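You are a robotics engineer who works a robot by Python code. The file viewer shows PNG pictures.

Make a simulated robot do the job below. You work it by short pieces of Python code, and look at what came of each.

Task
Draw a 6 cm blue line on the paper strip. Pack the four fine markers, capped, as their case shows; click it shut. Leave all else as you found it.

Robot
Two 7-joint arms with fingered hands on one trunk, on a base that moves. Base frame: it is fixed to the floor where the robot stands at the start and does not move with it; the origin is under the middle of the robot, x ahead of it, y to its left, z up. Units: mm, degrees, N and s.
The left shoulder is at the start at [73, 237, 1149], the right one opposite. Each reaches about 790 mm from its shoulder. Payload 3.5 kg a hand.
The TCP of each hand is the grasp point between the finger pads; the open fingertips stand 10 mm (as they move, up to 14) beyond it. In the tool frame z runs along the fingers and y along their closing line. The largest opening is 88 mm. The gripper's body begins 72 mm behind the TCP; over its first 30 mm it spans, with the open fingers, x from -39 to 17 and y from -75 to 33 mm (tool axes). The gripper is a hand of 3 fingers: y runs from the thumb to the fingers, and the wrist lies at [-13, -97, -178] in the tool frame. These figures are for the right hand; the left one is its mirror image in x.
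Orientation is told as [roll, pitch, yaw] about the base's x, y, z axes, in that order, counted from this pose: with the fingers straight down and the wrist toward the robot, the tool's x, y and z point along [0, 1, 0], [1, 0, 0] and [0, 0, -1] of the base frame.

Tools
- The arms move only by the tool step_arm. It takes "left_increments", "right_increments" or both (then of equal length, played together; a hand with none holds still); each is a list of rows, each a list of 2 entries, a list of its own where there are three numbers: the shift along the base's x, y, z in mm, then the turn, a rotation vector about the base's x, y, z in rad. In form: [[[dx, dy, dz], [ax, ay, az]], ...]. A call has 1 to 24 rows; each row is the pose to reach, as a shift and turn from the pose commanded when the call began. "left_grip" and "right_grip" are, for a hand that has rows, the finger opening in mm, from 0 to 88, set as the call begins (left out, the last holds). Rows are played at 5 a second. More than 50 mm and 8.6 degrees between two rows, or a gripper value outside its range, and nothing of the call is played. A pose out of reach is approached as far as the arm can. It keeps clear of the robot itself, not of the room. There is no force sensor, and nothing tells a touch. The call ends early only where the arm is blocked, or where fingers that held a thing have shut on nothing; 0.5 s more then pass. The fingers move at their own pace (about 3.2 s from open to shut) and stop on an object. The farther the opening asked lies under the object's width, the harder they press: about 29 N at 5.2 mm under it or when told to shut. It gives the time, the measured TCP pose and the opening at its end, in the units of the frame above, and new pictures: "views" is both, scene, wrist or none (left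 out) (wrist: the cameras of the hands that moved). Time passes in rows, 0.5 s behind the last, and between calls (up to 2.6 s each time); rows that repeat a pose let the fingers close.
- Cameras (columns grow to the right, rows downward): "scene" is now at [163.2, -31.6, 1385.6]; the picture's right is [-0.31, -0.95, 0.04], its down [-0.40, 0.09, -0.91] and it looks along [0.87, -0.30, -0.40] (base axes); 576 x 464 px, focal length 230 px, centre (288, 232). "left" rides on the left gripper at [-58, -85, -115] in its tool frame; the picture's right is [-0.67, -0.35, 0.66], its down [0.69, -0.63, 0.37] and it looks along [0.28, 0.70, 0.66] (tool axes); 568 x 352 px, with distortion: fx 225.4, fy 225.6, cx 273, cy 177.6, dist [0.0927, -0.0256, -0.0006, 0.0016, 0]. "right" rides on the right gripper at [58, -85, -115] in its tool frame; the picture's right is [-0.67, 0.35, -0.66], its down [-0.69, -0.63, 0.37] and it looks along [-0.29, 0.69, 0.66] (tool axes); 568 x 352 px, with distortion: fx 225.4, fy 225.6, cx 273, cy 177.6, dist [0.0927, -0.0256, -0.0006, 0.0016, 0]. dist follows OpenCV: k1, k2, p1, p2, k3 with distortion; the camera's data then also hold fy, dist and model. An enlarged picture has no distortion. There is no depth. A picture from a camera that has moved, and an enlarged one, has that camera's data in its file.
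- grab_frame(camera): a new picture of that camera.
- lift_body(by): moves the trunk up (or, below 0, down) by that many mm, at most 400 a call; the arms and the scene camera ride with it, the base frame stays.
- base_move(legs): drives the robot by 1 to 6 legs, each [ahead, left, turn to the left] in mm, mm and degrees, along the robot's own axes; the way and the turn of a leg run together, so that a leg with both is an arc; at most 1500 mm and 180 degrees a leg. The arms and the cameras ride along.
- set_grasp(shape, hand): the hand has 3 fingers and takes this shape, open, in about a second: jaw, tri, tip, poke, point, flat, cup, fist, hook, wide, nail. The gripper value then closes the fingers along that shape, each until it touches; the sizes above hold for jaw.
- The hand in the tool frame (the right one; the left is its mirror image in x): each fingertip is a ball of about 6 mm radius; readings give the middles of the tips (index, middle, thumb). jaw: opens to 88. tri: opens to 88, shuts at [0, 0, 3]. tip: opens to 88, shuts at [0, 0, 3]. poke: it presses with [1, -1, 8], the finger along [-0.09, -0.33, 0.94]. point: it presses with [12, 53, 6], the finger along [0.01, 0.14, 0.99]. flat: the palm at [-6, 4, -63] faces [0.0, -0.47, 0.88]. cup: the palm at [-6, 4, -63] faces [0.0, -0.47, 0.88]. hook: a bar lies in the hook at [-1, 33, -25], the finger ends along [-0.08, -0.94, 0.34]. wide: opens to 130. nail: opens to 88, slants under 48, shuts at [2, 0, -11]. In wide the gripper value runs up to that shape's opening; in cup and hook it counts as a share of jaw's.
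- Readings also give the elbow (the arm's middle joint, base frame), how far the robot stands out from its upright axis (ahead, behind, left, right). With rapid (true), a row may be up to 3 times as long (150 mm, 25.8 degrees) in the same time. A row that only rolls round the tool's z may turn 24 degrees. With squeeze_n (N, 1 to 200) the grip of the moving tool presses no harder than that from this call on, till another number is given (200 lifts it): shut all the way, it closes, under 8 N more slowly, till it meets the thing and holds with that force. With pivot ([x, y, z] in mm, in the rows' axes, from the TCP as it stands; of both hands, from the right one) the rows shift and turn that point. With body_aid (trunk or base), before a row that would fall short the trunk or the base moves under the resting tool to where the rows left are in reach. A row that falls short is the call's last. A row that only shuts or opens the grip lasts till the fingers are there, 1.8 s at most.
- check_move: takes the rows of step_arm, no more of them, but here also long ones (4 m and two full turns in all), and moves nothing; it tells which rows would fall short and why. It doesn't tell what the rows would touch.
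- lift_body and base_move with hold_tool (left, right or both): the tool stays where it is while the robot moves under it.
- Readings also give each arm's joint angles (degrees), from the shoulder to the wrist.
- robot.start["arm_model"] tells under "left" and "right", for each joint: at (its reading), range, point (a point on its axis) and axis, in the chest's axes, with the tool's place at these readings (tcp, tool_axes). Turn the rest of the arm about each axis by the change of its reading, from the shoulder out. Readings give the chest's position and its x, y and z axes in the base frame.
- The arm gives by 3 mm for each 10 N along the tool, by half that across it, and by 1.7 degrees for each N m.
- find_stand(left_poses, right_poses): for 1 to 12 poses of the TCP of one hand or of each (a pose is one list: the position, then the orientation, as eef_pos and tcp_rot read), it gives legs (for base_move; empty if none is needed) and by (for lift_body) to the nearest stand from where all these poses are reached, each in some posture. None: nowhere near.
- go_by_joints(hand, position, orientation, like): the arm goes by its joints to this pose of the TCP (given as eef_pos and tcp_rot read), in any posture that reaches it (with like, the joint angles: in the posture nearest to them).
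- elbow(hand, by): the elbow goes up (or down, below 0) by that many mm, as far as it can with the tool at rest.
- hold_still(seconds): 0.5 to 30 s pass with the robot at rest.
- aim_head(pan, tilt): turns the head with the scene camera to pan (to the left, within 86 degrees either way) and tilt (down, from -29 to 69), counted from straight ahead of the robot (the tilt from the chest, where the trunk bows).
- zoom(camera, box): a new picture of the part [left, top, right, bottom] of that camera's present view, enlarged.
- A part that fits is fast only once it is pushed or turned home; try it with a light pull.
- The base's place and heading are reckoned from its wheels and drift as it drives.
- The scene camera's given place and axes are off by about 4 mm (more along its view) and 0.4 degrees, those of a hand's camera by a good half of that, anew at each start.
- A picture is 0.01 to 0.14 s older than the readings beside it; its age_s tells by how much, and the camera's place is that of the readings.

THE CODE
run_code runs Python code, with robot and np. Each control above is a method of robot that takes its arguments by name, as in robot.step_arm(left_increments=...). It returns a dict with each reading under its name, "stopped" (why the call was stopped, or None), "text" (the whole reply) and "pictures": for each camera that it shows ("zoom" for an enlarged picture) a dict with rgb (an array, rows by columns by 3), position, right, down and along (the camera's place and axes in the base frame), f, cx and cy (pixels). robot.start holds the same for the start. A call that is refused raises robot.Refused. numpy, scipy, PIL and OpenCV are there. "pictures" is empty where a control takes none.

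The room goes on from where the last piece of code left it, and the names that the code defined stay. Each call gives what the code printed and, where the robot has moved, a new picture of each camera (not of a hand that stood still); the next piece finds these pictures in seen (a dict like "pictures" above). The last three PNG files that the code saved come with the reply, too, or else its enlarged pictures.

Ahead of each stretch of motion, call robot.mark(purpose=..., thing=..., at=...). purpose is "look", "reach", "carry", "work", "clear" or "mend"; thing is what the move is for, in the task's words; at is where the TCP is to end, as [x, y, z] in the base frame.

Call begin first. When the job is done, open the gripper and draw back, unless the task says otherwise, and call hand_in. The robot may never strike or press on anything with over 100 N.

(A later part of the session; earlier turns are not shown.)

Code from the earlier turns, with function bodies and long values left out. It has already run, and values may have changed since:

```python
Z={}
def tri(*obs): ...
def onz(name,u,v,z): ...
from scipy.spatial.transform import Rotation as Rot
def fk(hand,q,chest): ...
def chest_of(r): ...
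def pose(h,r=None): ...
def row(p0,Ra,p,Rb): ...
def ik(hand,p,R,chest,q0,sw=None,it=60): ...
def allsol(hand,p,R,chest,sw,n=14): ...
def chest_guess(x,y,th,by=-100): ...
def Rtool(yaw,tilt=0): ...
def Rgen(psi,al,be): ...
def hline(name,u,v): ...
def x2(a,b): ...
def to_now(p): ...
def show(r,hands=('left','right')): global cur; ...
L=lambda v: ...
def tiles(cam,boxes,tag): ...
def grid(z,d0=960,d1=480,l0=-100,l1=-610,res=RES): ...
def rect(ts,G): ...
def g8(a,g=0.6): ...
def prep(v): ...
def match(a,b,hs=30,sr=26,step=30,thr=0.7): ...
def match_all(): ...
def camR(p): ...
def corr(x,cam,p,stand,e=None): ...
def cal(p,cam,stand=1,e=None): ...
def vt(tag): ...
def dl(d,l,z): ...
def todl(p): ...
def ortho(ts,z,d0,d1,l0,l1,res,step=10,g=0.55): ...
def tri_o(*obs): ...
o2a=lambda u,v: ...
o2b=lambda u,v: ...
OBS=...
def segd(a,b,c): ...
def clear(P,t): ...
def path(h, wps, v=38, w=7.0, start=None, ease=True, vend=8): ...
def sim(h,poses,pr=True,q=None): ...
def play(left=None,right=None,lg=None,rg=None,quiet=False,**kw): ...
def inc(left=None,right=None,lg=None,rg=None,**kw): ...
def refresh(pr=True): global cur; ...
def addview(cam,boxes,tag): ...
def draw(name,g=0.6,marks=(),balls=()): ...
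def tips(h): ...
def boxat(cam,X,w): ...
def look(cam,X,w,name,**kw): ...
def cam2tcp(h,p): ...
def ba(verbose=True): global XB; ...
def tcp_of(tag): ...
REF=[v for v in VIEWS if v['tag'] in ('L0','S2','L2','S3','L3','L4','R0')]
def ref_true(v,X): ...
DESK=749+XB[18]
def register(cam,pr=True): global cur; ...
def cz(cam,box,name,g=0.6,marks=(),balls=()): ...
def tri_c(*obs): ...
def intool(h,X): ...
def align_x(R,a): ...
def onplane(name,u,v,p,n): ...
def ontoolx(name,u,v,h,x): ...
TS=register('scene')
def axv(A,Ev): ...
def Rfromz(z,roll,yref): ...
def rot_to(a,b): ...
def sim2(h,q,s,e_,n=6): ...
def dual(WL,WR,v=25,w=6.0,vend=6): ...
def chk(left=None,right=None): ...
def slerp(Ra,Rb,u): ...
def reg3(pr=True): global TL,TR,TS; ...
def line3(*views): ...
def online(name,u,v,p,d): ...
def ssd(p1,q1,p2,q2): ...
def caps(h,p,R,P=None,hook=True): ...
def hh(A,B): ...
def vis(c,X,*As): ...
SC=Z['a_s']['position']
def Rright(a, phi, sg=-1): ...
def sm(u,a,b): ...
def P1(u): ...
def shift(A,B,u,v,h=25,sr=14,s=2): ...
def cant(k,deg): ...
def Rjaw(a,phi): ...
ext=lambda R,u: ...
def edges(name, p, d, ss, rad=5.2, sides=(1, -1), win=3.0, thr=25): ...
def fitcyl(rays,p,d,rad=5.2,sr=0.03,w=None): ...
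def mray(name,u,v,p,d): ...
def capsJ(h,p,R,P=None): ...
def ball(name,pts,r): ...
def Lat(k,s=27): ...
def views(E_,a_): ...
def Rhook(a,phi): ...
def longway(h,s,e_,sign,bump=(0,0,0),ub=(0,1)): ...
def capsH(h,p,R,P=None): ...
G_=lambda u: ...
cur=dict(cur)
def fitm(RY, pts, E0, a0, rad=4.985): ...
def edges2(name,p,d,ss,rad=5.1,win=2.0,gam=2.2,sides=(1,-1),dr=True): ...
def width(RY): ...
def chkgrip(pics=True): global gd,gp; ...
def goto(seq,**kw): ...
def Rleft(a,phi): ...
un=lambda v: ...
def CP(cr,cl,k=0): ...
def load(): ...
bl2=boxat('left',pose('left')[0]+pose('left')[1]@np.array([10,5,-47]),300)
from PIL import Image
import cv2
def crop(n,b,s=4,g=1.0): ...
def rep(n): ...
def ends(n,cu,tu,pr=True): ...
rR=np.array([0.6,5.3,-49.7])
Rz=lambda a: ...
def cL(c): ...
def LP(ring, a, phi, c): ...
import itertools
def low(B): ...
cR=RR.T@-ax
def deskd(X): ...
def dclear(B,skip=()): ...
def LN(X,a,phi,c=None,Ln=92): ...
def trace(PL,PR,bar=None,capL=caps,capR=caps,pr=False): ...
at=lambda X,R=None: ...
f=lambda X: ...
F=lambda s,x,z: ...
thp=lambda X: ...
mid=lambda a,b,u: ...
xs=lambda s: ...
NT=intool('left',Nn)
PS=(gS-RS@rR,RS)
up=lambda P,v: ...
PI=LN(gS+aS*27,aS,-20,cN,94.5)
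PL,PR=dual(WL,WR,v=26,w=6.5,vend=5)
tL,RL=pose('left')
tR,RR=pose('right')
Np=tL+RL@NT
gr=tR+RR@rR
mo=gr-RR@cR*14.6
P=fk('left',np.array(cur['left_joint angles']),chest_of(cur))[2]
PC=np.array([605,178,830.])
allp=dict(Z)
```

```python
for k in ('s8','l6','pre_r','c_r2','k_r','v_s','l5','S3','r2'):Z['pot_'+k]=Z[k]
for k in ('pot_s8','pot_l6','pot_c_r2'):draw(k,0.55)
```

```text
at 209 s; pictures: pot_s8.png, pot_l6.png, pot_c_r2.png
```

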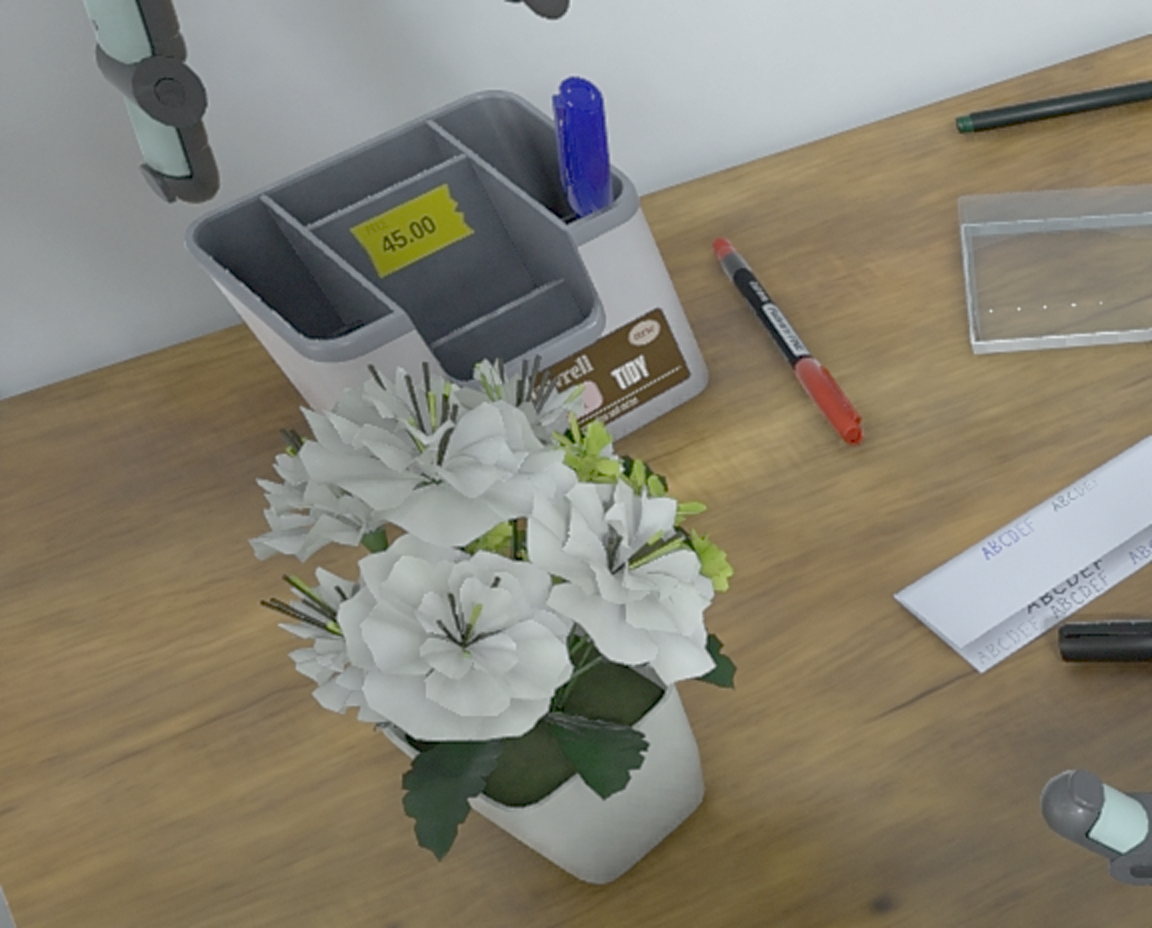

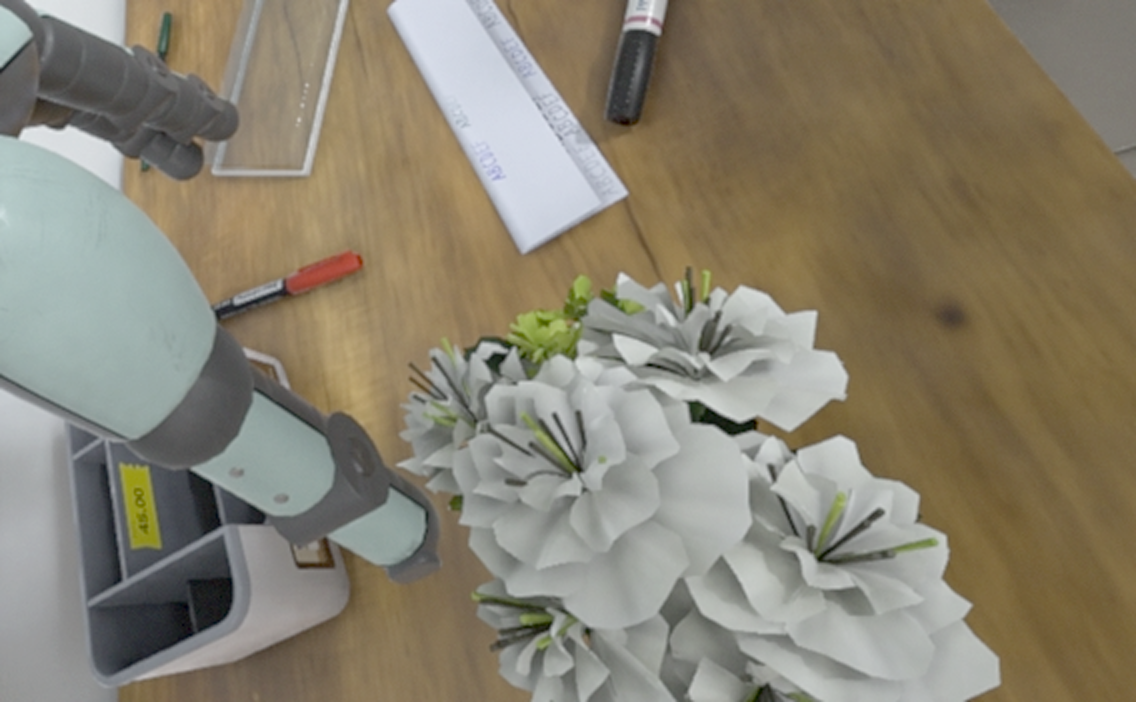

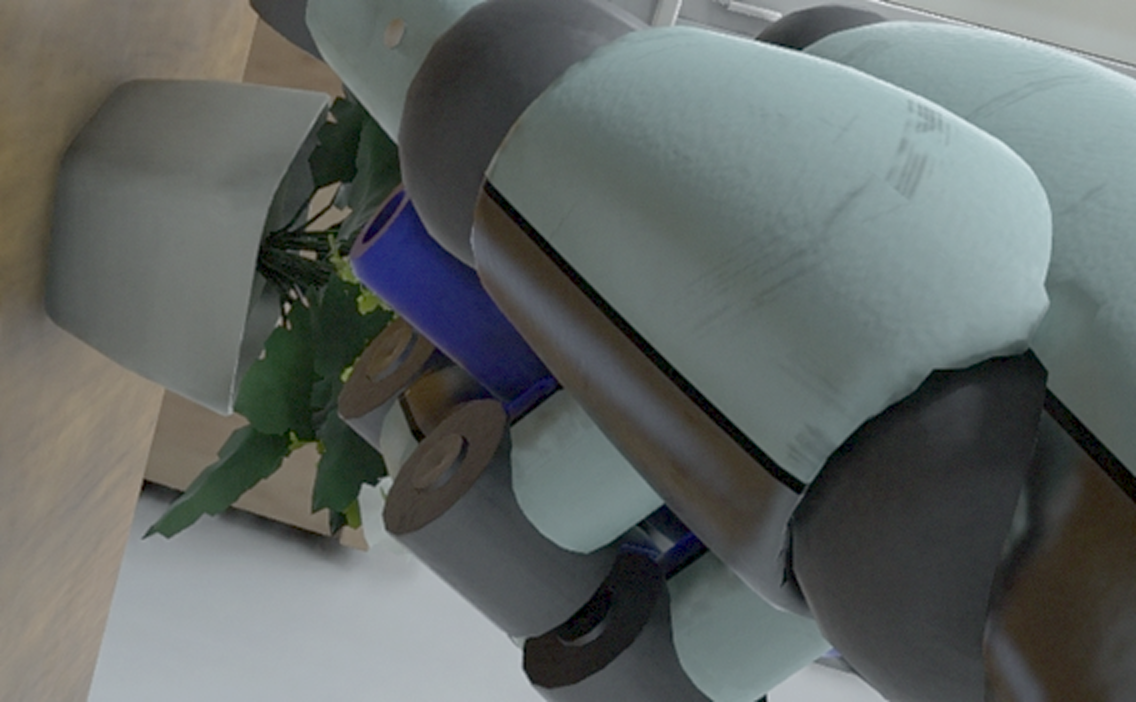

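```python
r=robot.grab_frame(camera='scene');print(r['text'][:200])
cz('scene',[0,240,200,401],'u_s3');print([shift(Z['u_s']['rgb'],Z['u_s3']['rgb'],*p) for p in ((528,492),(712,310),(220,575))])
FL={}
for k,a,b in (('A',(437,482),(577,472)),('B',(463,647),(818,560)),('C',(615,573),(697,362)),('D',(343,632),(765,690)),('E',(330,505),(588,632)),('F',(505,420),(478,420))):
    FL[k],e=tri(('pot_s8',*a),('pot_l6',*b));print(k,FL[k],e)
print('bottom corners s8',onz('pot_s8',600,884,DESK),onz('pot_s8',703,797,DESK),'v_s',onz('pot_v_s',0,773,DESK))
print('rim corner',tri(('pot_s8',668,688),('pot_c_r2',278,185)),tri(('pot_s8',520,808),('pot_c_r2',333,97)))
print('now bottom',onz('u_s',145,745,DESK),onz('u_s',340,828,DESK))
draw('pot_pre_r',0.55);draw('pot_v_s',0.55);draw('pot_l5',0.55)
```

```text
taken
[[-0.0, 0.01, 1.0], [-0.0, 0.01, 1.0], [0.0, 0.03, 1.0]]
A [612.3 177.  892.2] [4.1 4.1]
B [570.7 180.6 868.9] [1.7 1.7]
C [595.9 141.6 867.3] [1.1 1.1]
D [578.6 210.  871.7] [3.3 3.3]
E [609.6 208.2 888.4] [2.1 2.1]
F [644.2 167.6 883.9] [0.6 0.6]
bottom corners s8 [574.  197.4 749.7] [607.9 162.4 749.7] v_s [587.8 231.  749.7]
rim corner (array([603.1, 150.1, 807.6]), array([2.3, 2.3])) (array([562.1, 195.7, 806.4]), array([1.1, 1.1]))
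now bottom [607.2 214.6 749.7] [552.3 184.2 749.7]
at 209 s; pictures: pot_pre_r.png, pot_v_s.png, pot_l5.png
```

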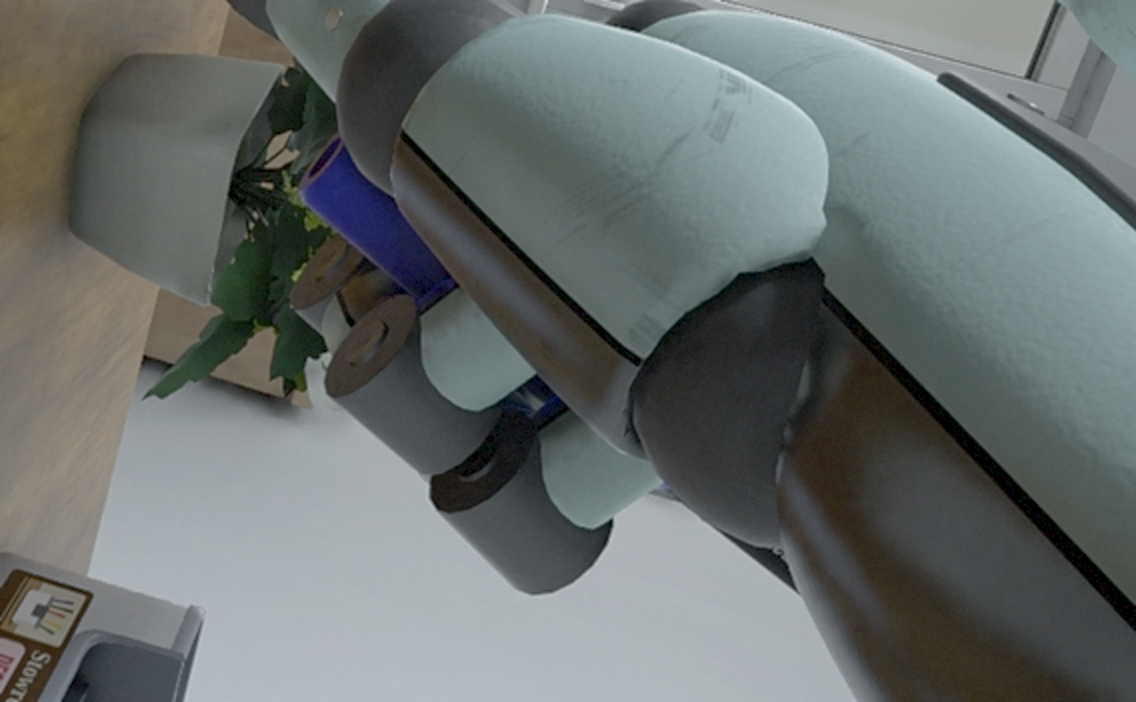

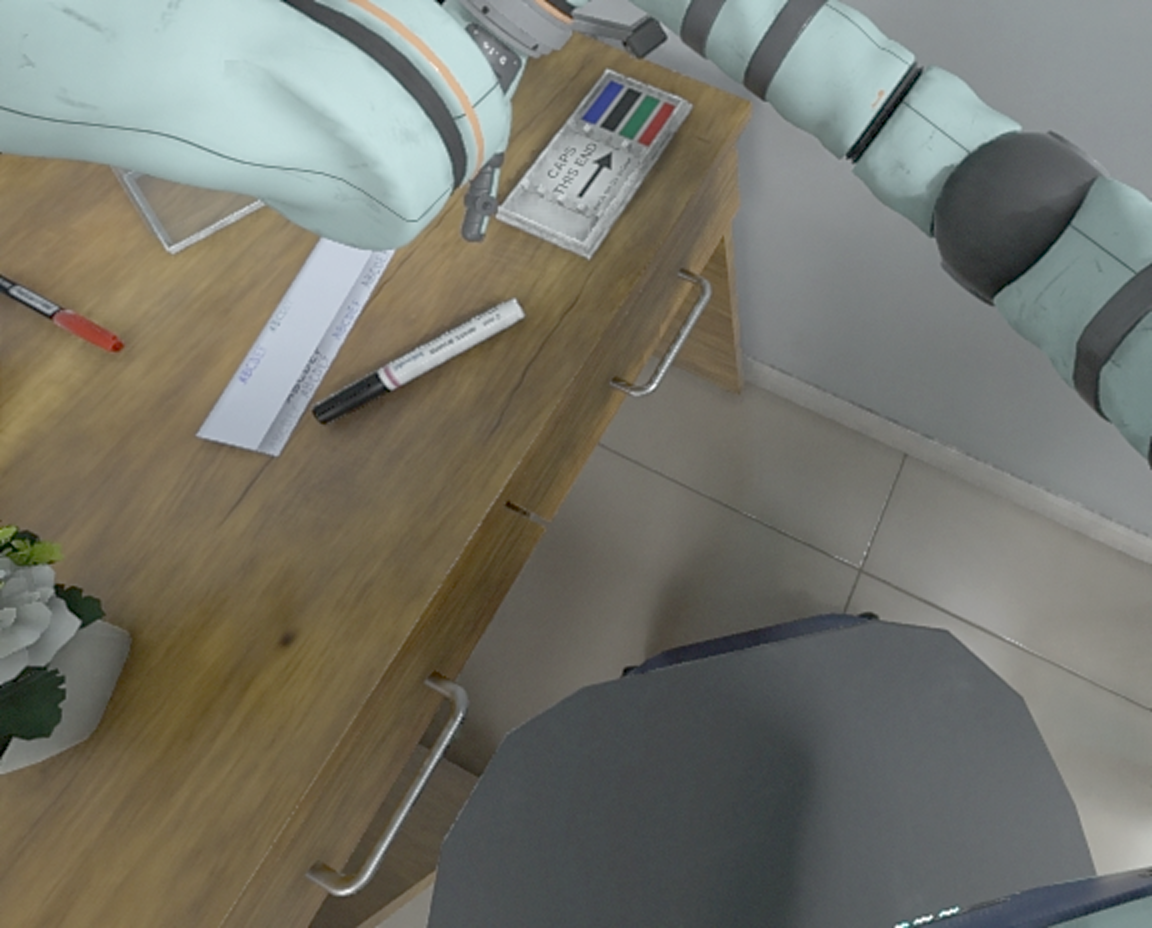

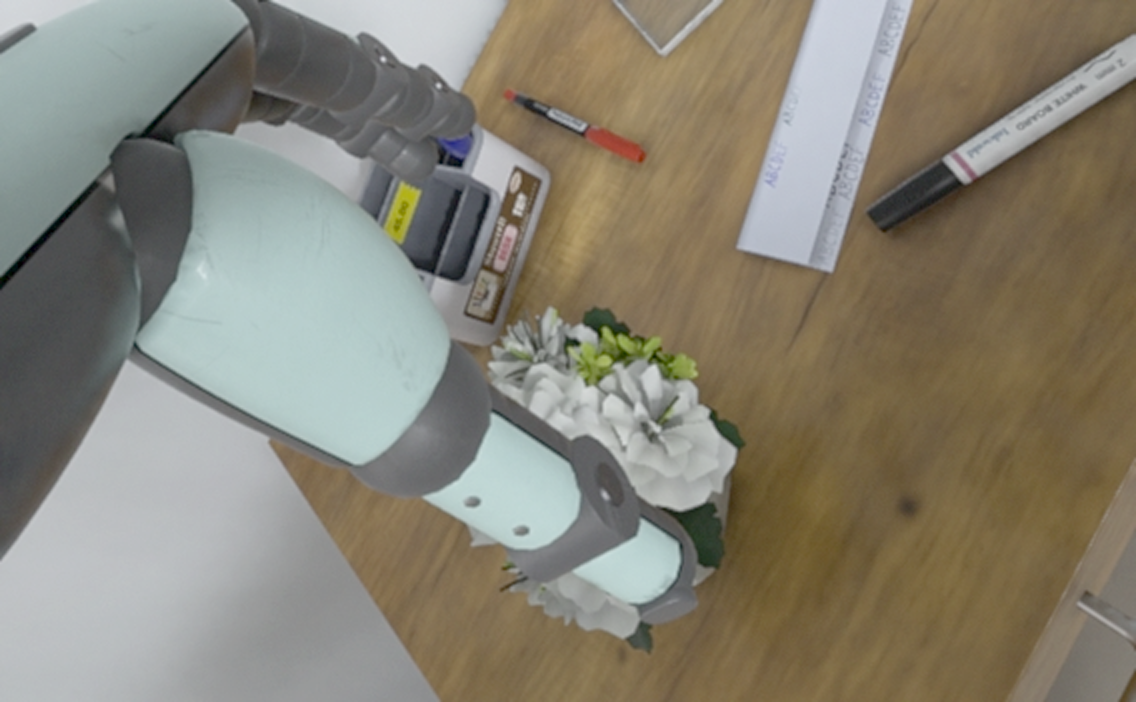

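```python
P0c=np.array([606.5,194,DESK]);ang0=np.radians(178)
cor=lambda i,r,z:P0c+np.array([r*np.cos(ang0+i*np.pi/2),r*np.sin(ang0+i*np.pi/2),z])
obsF=np.array([(528,492),(675,497),(712,310),(528,345),(815,412)],float)
Pz=Z['u_s'];K=np.array([[Pz['f']*2,0,Pz['cx']*2],[0,Pz['f']*2,Pz['cy']*2],[0,0,1]]);RC_=np.c_[Pz['right'],Pz['down'],Pz['along']]
res=[]
for perm in itertools.permutations('ABCDEF',5):
    for i in range(4):
        X=np.array([FL[k] for k in perm]+[cor(i,44,58),cor(i,34,2),cor(i+1,34,2)])-P0c
        uv=np.vstack([obsF,[(215,578),(145,745),(340,828)]])
        ok,rv,tv=cv2.solvePnP(X,uv,K,None,flags=cv2.SOLVEPNP_SQPNP)
        er=np.linalg.norm(cv2.projectPoints(X,rv,tv,K,None)[0][:,0]-uv,axis=1)
        Rw=RC_@cv2.Rodrigues(rv)[0];tw=RC_@tv.ravel()+Pz['position']
        res.append((np.sqrt((er**2).mean()),''.join(perm),i,Rw,tw,er))
res.sort(key=lambda r:r[0])
for r in res[:6]:print(round(r[0],1),r[1],r[2],'base',r[4].round(),'axis',(r[3][:,2]*100).round(),'tilt',round(np.degrees(np.arccos(r[3][2,2]))),'yaw',round(np.degrees(Rot.from_matrix(rot_to(r[3][:,2],np.array([0,0,1.]))@r[3]).as_rotvec()[2])),r[5].round())
r=robot.grab_frame(camera='right')['pictures']['right']
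cz('right',[180,0,480,186],'u_r')
```

```text
13.8 DBAEC 3 base [562. 148. 793.] axis [  1. -86.  51.] tilt 59 yaw -12 [ 2. 13. 11. 27.  7. 17.  9. 10.]
25.3 DBFEC 3 base [565. 158. 778.] axis [  4. -88.  48.] tilt 62 yaw -15 [ 4. 21. 50. 30. 29.  8. 12. 16.]
37.6 BCEDF 0 base [571. 161. 785.] axis [  1. -95.  30.] tilt 72 yaw -92 [52. 65. 37. 16. 22. 44. 17.  2.]
39.3 BCADF 0 base [572. 163. 784.] axis [  6. -95.  31.] tilt 72 yaw -87 [65. 42. 49. 40. 22. 35. 24. 10.]
44.6 BCEDA 0 base [557. 140. 813.] axis [ -6. -93.  36.] tilt 69 yaw -97 [40. 99. 22. 15. 45. 37. 19. 10.]
49.3 BAEDF 0 base [567. 148. 797.] axis [-13. -90.  43.] tilt 65 yaw -102 [53. 99. 30. 35. 60. 25. 23.  6.]
at 209 s; pictures: u_r.png
```

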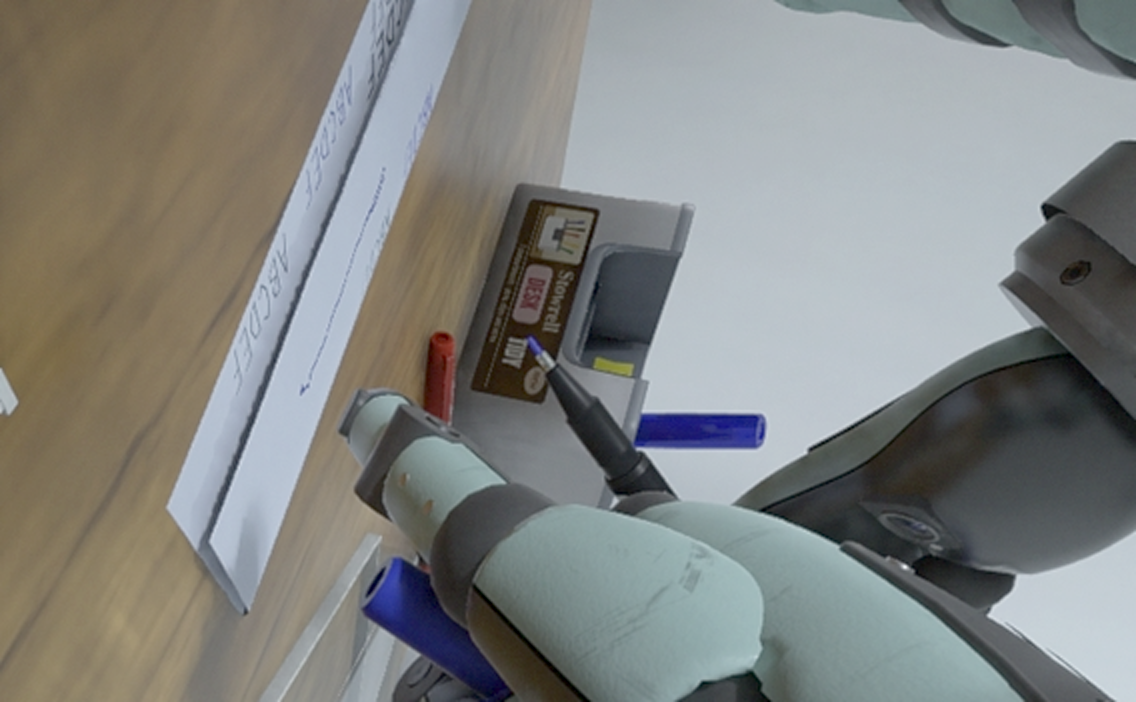

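```python
POT=res[0]
ch=chest_of(cur);qL=np.array(cur['left_joint angles']);tL,RL=pose('left')
q=qL
potpts=[POT[4]+POT[3]@(cor(i,r,z)-P0c) for i in range(4) for r,z in ((34,2),(44,58))]+[POT[4]+POT[3]@(FL[k]-P0c) for k in FL]
for sw in range(45,126,10):
    q,e,P=ik('left',tL,RL,ch,q,sw=sw)
    print(sw,q.round(),P[3].round(),'pot',round(min(min(segd(P[a],P[b],X) for a,b in ((1,3),(3,4),(4,5))) for X in potpts)),'tidy',round(min(min(segd(P[a],P[b],np.array(c))-ro for a,b in ((1,3),(3,4),(4,5))) for c,ro in OBS[5:])))
r=robot.check_move(left_increments=[row(tL,RL,*p) for p in PL[3:]],right_increments=[row(*pose('right'),*p) for p in PR[3:]])
print(r['text']);print(r.keys())
print('predicted elbow at end of failed move',fk('left',np.array([136,7,-131,101,151,-148,-31.]),ch)[2].round(),SC)
```

```text
45 [  42.   38.  -23.  124.   37. -127. -144.] [618. 224. 813.] pot 60 tidy 122
55 [  46.   46.  -30.  124.   44. -128. -134.] [642. 240. 845.] pot 89 tidy 101
65 [  51.   53.  -38.  124.   50. -127. -125.] [663. 251. 881.] pot 105 tidy 94
75 [  58.   60.  -48.  125.   55. -126. -117.] [681. 255. 920.] pot 113 tidy 104
85 [  68.   65.  -60.  125.   58. -122. -110.] [695. 254. 962.] pot 119 tidy 118
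95 [  79.   69.  -74.  125.   60. -118. -103.] [ 704.  246. 1005.] pot 123 tidy 132
105 [  92.   70.  -90.  125.   62. -113.  -98.] [ 709.  232. 1047.] pot 125 tidy 153
115 [ 106.   68. -106.  125.   62. -107.  -92.] [ 709.  213. 1088.] pot 126 tidy 177
125 [ 117.   65. -121.  125.   62. -100.  -87.] [ 704.  188. 1124.] pot 126 tidy 200
every row is in reach
left fingertips at the last pose, as now bent (base frame): [[638.0, -136.0, 921.0], [637.0, -141.0, 906.0], [661.0, -90.0, 940.0]]
right fingertips at the last pose, as now bent (base frame): [[619.0, -155.0, 791.0], [625.0, -156.0, 806.0], [597.0, -108.0, 764.0]]
dict_keys(['stopped', 'text', 'every row is in reach', 'left fingertips at the last pose, as now bent (base frame)', 'right fingertips at the last pose, as now bent (base frame)', 'pictures'])
predicted elbow at end of failed move [[ 362.  124. 1024.]
 [ 411.  162. 1051.]
 [ 458.   94. 1087.]
 [ 564.  -80. 1148.]
 [ 555. -140. 1074.]
 [ 506. -217.  902.]
 [ 554. -189.  901.]] [ 369.1 -103.2 1203.1]
at 209 s; pictures: scene
```

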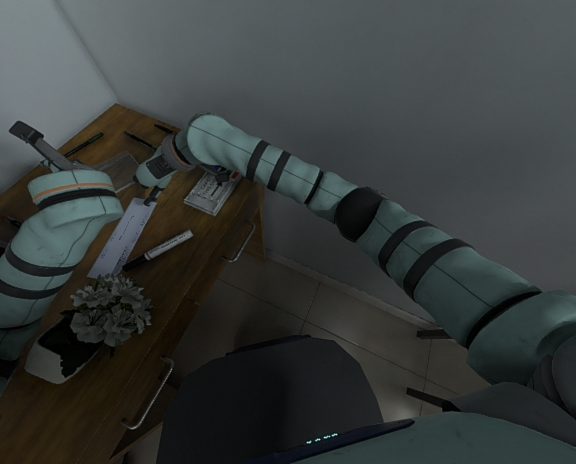

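```python
robot.mark(purpose="mend",thing="left elbow clear of the flower pot",at=L(tL))
r=robot.elbow(hand='left',by=270);show(r);reg3(False)
cz('scene',[0,240,200,401],'u_s4');cz('scene',[0,160,320,418],'u_s2');cz('left',bl2,'r_t');print('tail',shift(Z['q_t']['rgb'],Z['r_t']['rgb'],770,190,h=25,sr=40))
```

```text
t 211.3 stopped: None
  left [833.8, -62.8, 859.7] [-74.1, 33.2, 60.8] w 0.0 q [103.9, 69.1, -104.1, 126.2, 62.2, -108.5, -92.0] elb [704.6, 215.5, 1083.4] l -82 sw 113 tips [[-7.4, 0.0, -55.5], [7.8, -2.2, -57.4], [-33.4, 44.0, -35.1]]
  right [798.3, -119.7, 791.7] [-50.1, -2.2, 94.7] w 0.0 q [74.6, 10.1, -44.4, 68.6, 89.7, -53.8, -79.9] elb [410.5, -340.9, 880.7] l -476 sw 48 tips [[7.3, -1.3, -55.0], [-9.1, -2.0, -56.9], [41.5, 41.0, -35.5]]
  chest [242.5, -7.9, 1034.9] [0.8222, -0.4892, -0.291] base [191.7, 20.7, -30.8] [604.0, 264.0, 505.0, 303.0]
tail [-1.33, -0.28, 0.96]
at 211 s; pictures: scene, u_s4.png, u_s2.png, r_t.png
```

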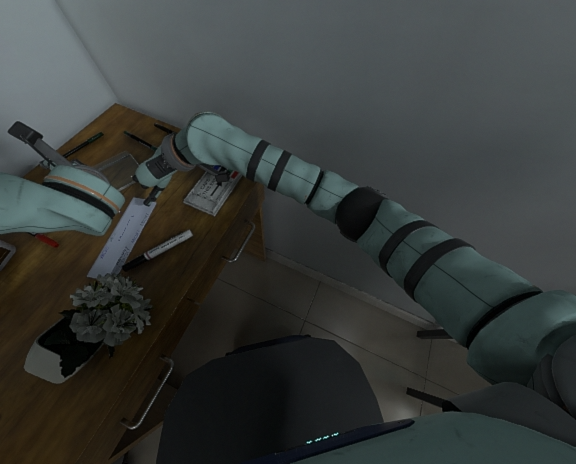

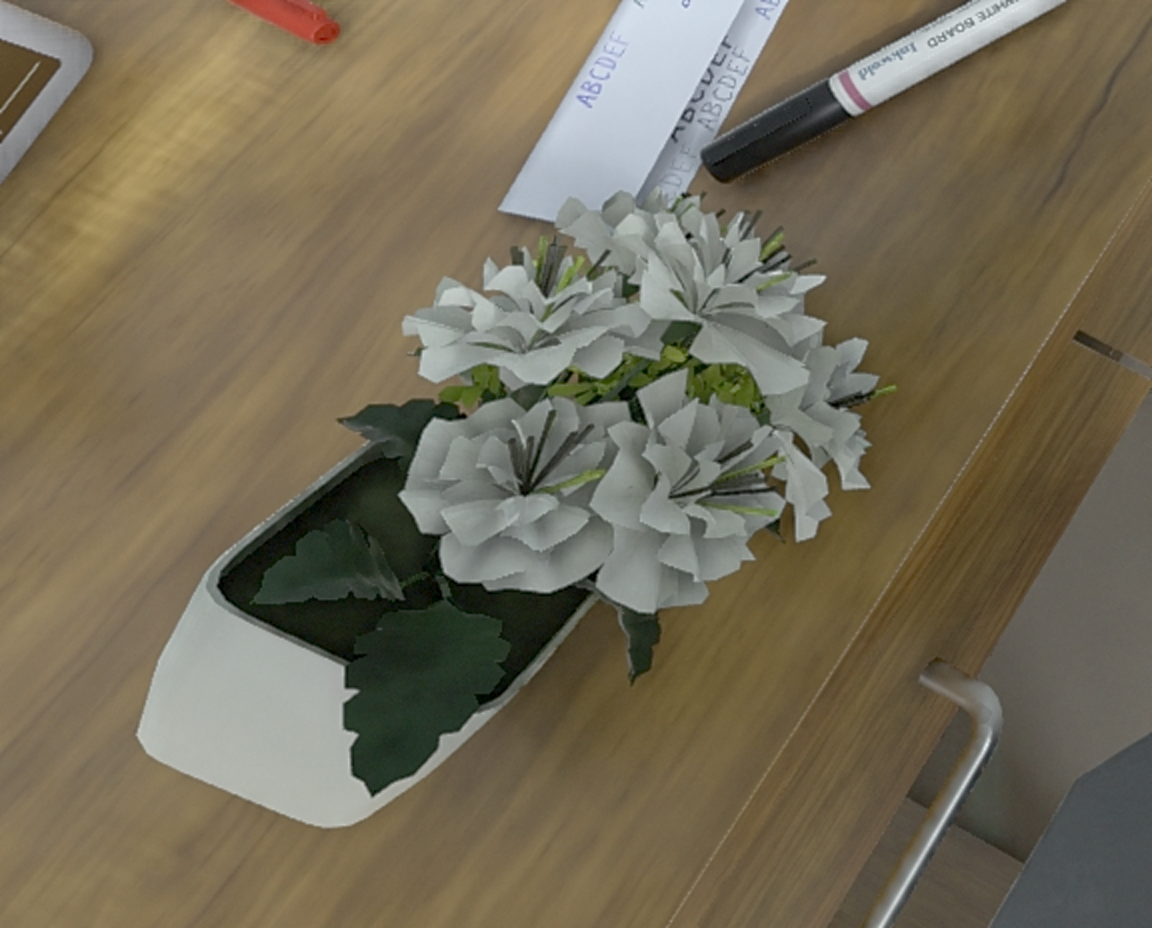

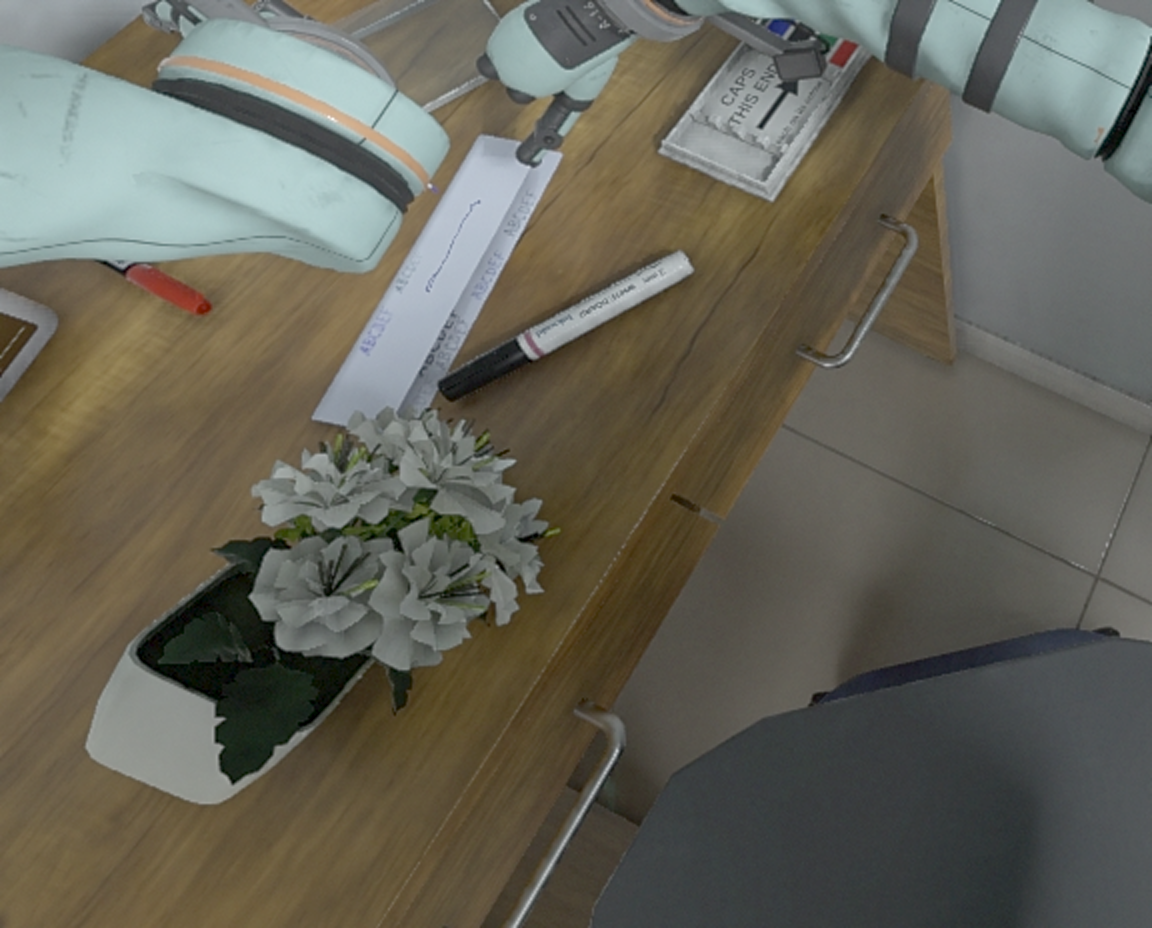

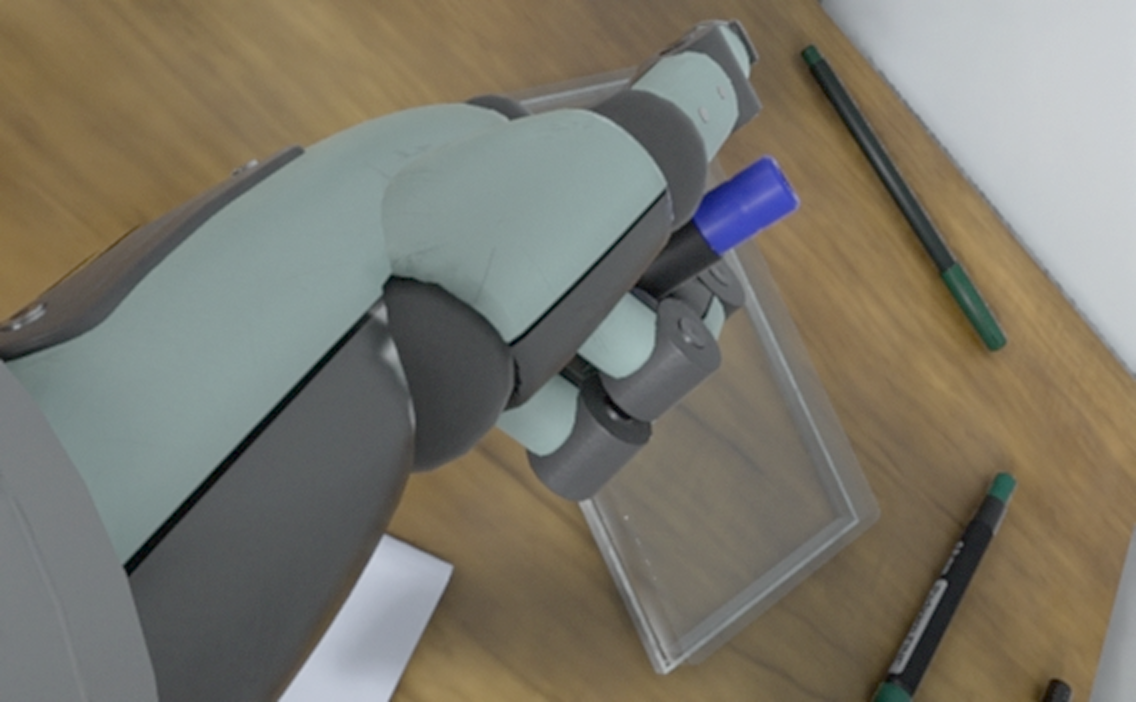

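```python
tL,RL=pose('left')
robot.mark(purpose="mend",thing="left elbow clear of the flower pot",at=L(tL+[0,0,160]))
r=robot.lift_body(by=160);show(r);reg3()
SC=np.array(TS[0]['position']);print(SC)
cz('left',bl2,'r_t');print('tail',shift(Z['q_t']['rgb'],Z['r_t']['rgb'],770,190,h=25,sr=40))
look('scene',np.array([565,90,820.]),130,'w_s');look('right',np.array([565,90,820.]),240,'w_r')
ch=chest_of(cur);print([fk(h,np.array(cur[h+'_joint angles']),ch)[2][1] for h in ('left','right')]);print(cur['text'])
```

```text
t 213.8 stopped: None
  left [833.6, -64.1, 1017.9] [-73.9, 33.2, 61.1] w 0.0 q [81.4, 59.6, -91.9, 109.2, 55.2, -100.0, -106.4] elb [659.4, 234.6, 1217.7] l -47 sw 106 tips [[-7.4, 0.0, -55.5], [7.8, -2.2, -57.4], [-33.4, 44.0, -35.1]]
  right [798.4, -122.3, 949.9] [-50.1, -2.2, 94.6] w 0.0 q [70.0, -7.2, -21.9, 34.0, 92.2, -61.5, -107.8] elb [388.1, -242.8, 1093.3] l -377 sw 26 tips [[7.3, -1.3, -55.0], [-9.1, -2.0, -56.9], [41.5, 41.0, -35.5]]
  chest [188.2, 24.6, 1207.7] [0.8564, -0.5094, -0.0835] base [191.7, 20.7, -30.8] [605.0, 264.0, 494.0, 314.0]
left reg n 426 e [-1.28  1.87  0.07 -0.08  0.04  0.02] res 0.06
  tcp [ 833.2  -61.  1018.1] dl [ 740.4 -386.9 1018.1] [-73.8  33.3  61. ]
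right reg n 916 e [-3.31  1.28  0.72  0.08  0.03  0.03] res 0.06
  tcp [ 795.6 -119.   949.9] dl [ 682.9 -425.2  949.9] [-50.3  -2.3  94.7]
scene reg n 1086 e [-1.71  1.11  0.4  -0.04 -0.07 -0.01] res 0.04
[ 282.   -49.6 1404.8]
tail [-1.12, 0.22, 0.84]
[array([ 358.9,  199.2, 1219.4]), array([ 116.5, -205.7, 1217.3])]
clock: 213.8
left_eef_pos: [833.6, -64.1, 1017.9]
left_tcp_rot: [-73.9, 33.2, 61.1]
left_gripper_width: 0.0
left_shape: hook
left_fingertips: [[-7.4, 0.0, -55.5], [7.8, -2.2, -57.4], [-33.4, 44.0, -35.1]]
left_joint angles: [81.4, 59.6, -91.9, 109.2, 55.2, -100.0, -106.4]
left_elbow: [659.4, 234.6, 1217.7]
right_eef_pos: [798.4, -122.3, 949.9]
right_tcp_rot: [-50.1, -2.2, 94.6]
right_gripper_width: 0.0
right_shape: hook
right_fingertips: [[7.3, -1.3, -55.0], [-9.1, -2.0, -56.9], [41.5, 41.0, -35.5]]
right_joint angles: [70.0, -7.2, -21.9, 34.0, 92.2, -61.5, -107.8]
right_elbow: [388.1, -242.8, 1093.3]
trunk travel left (down, up): [-282.0, 172.0]
robot x, y, heading: [191.7, 20.7, -30.8]
stands out: [605.0, 264.0, 494.0, 314.0]
chest position: [188.2, 24.6, 1207.7]
chest axes: [[0.8564, -0.5094, -0.0835], [0.5111, 0.8595, -0.0014], [0.0724, -0.0415, 0.9965]]
head pan, tilt: [-12.1, 48.0]
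at 214 s; pictures: scene, right, left, r_t.png, w_s.png, w_r.png
```

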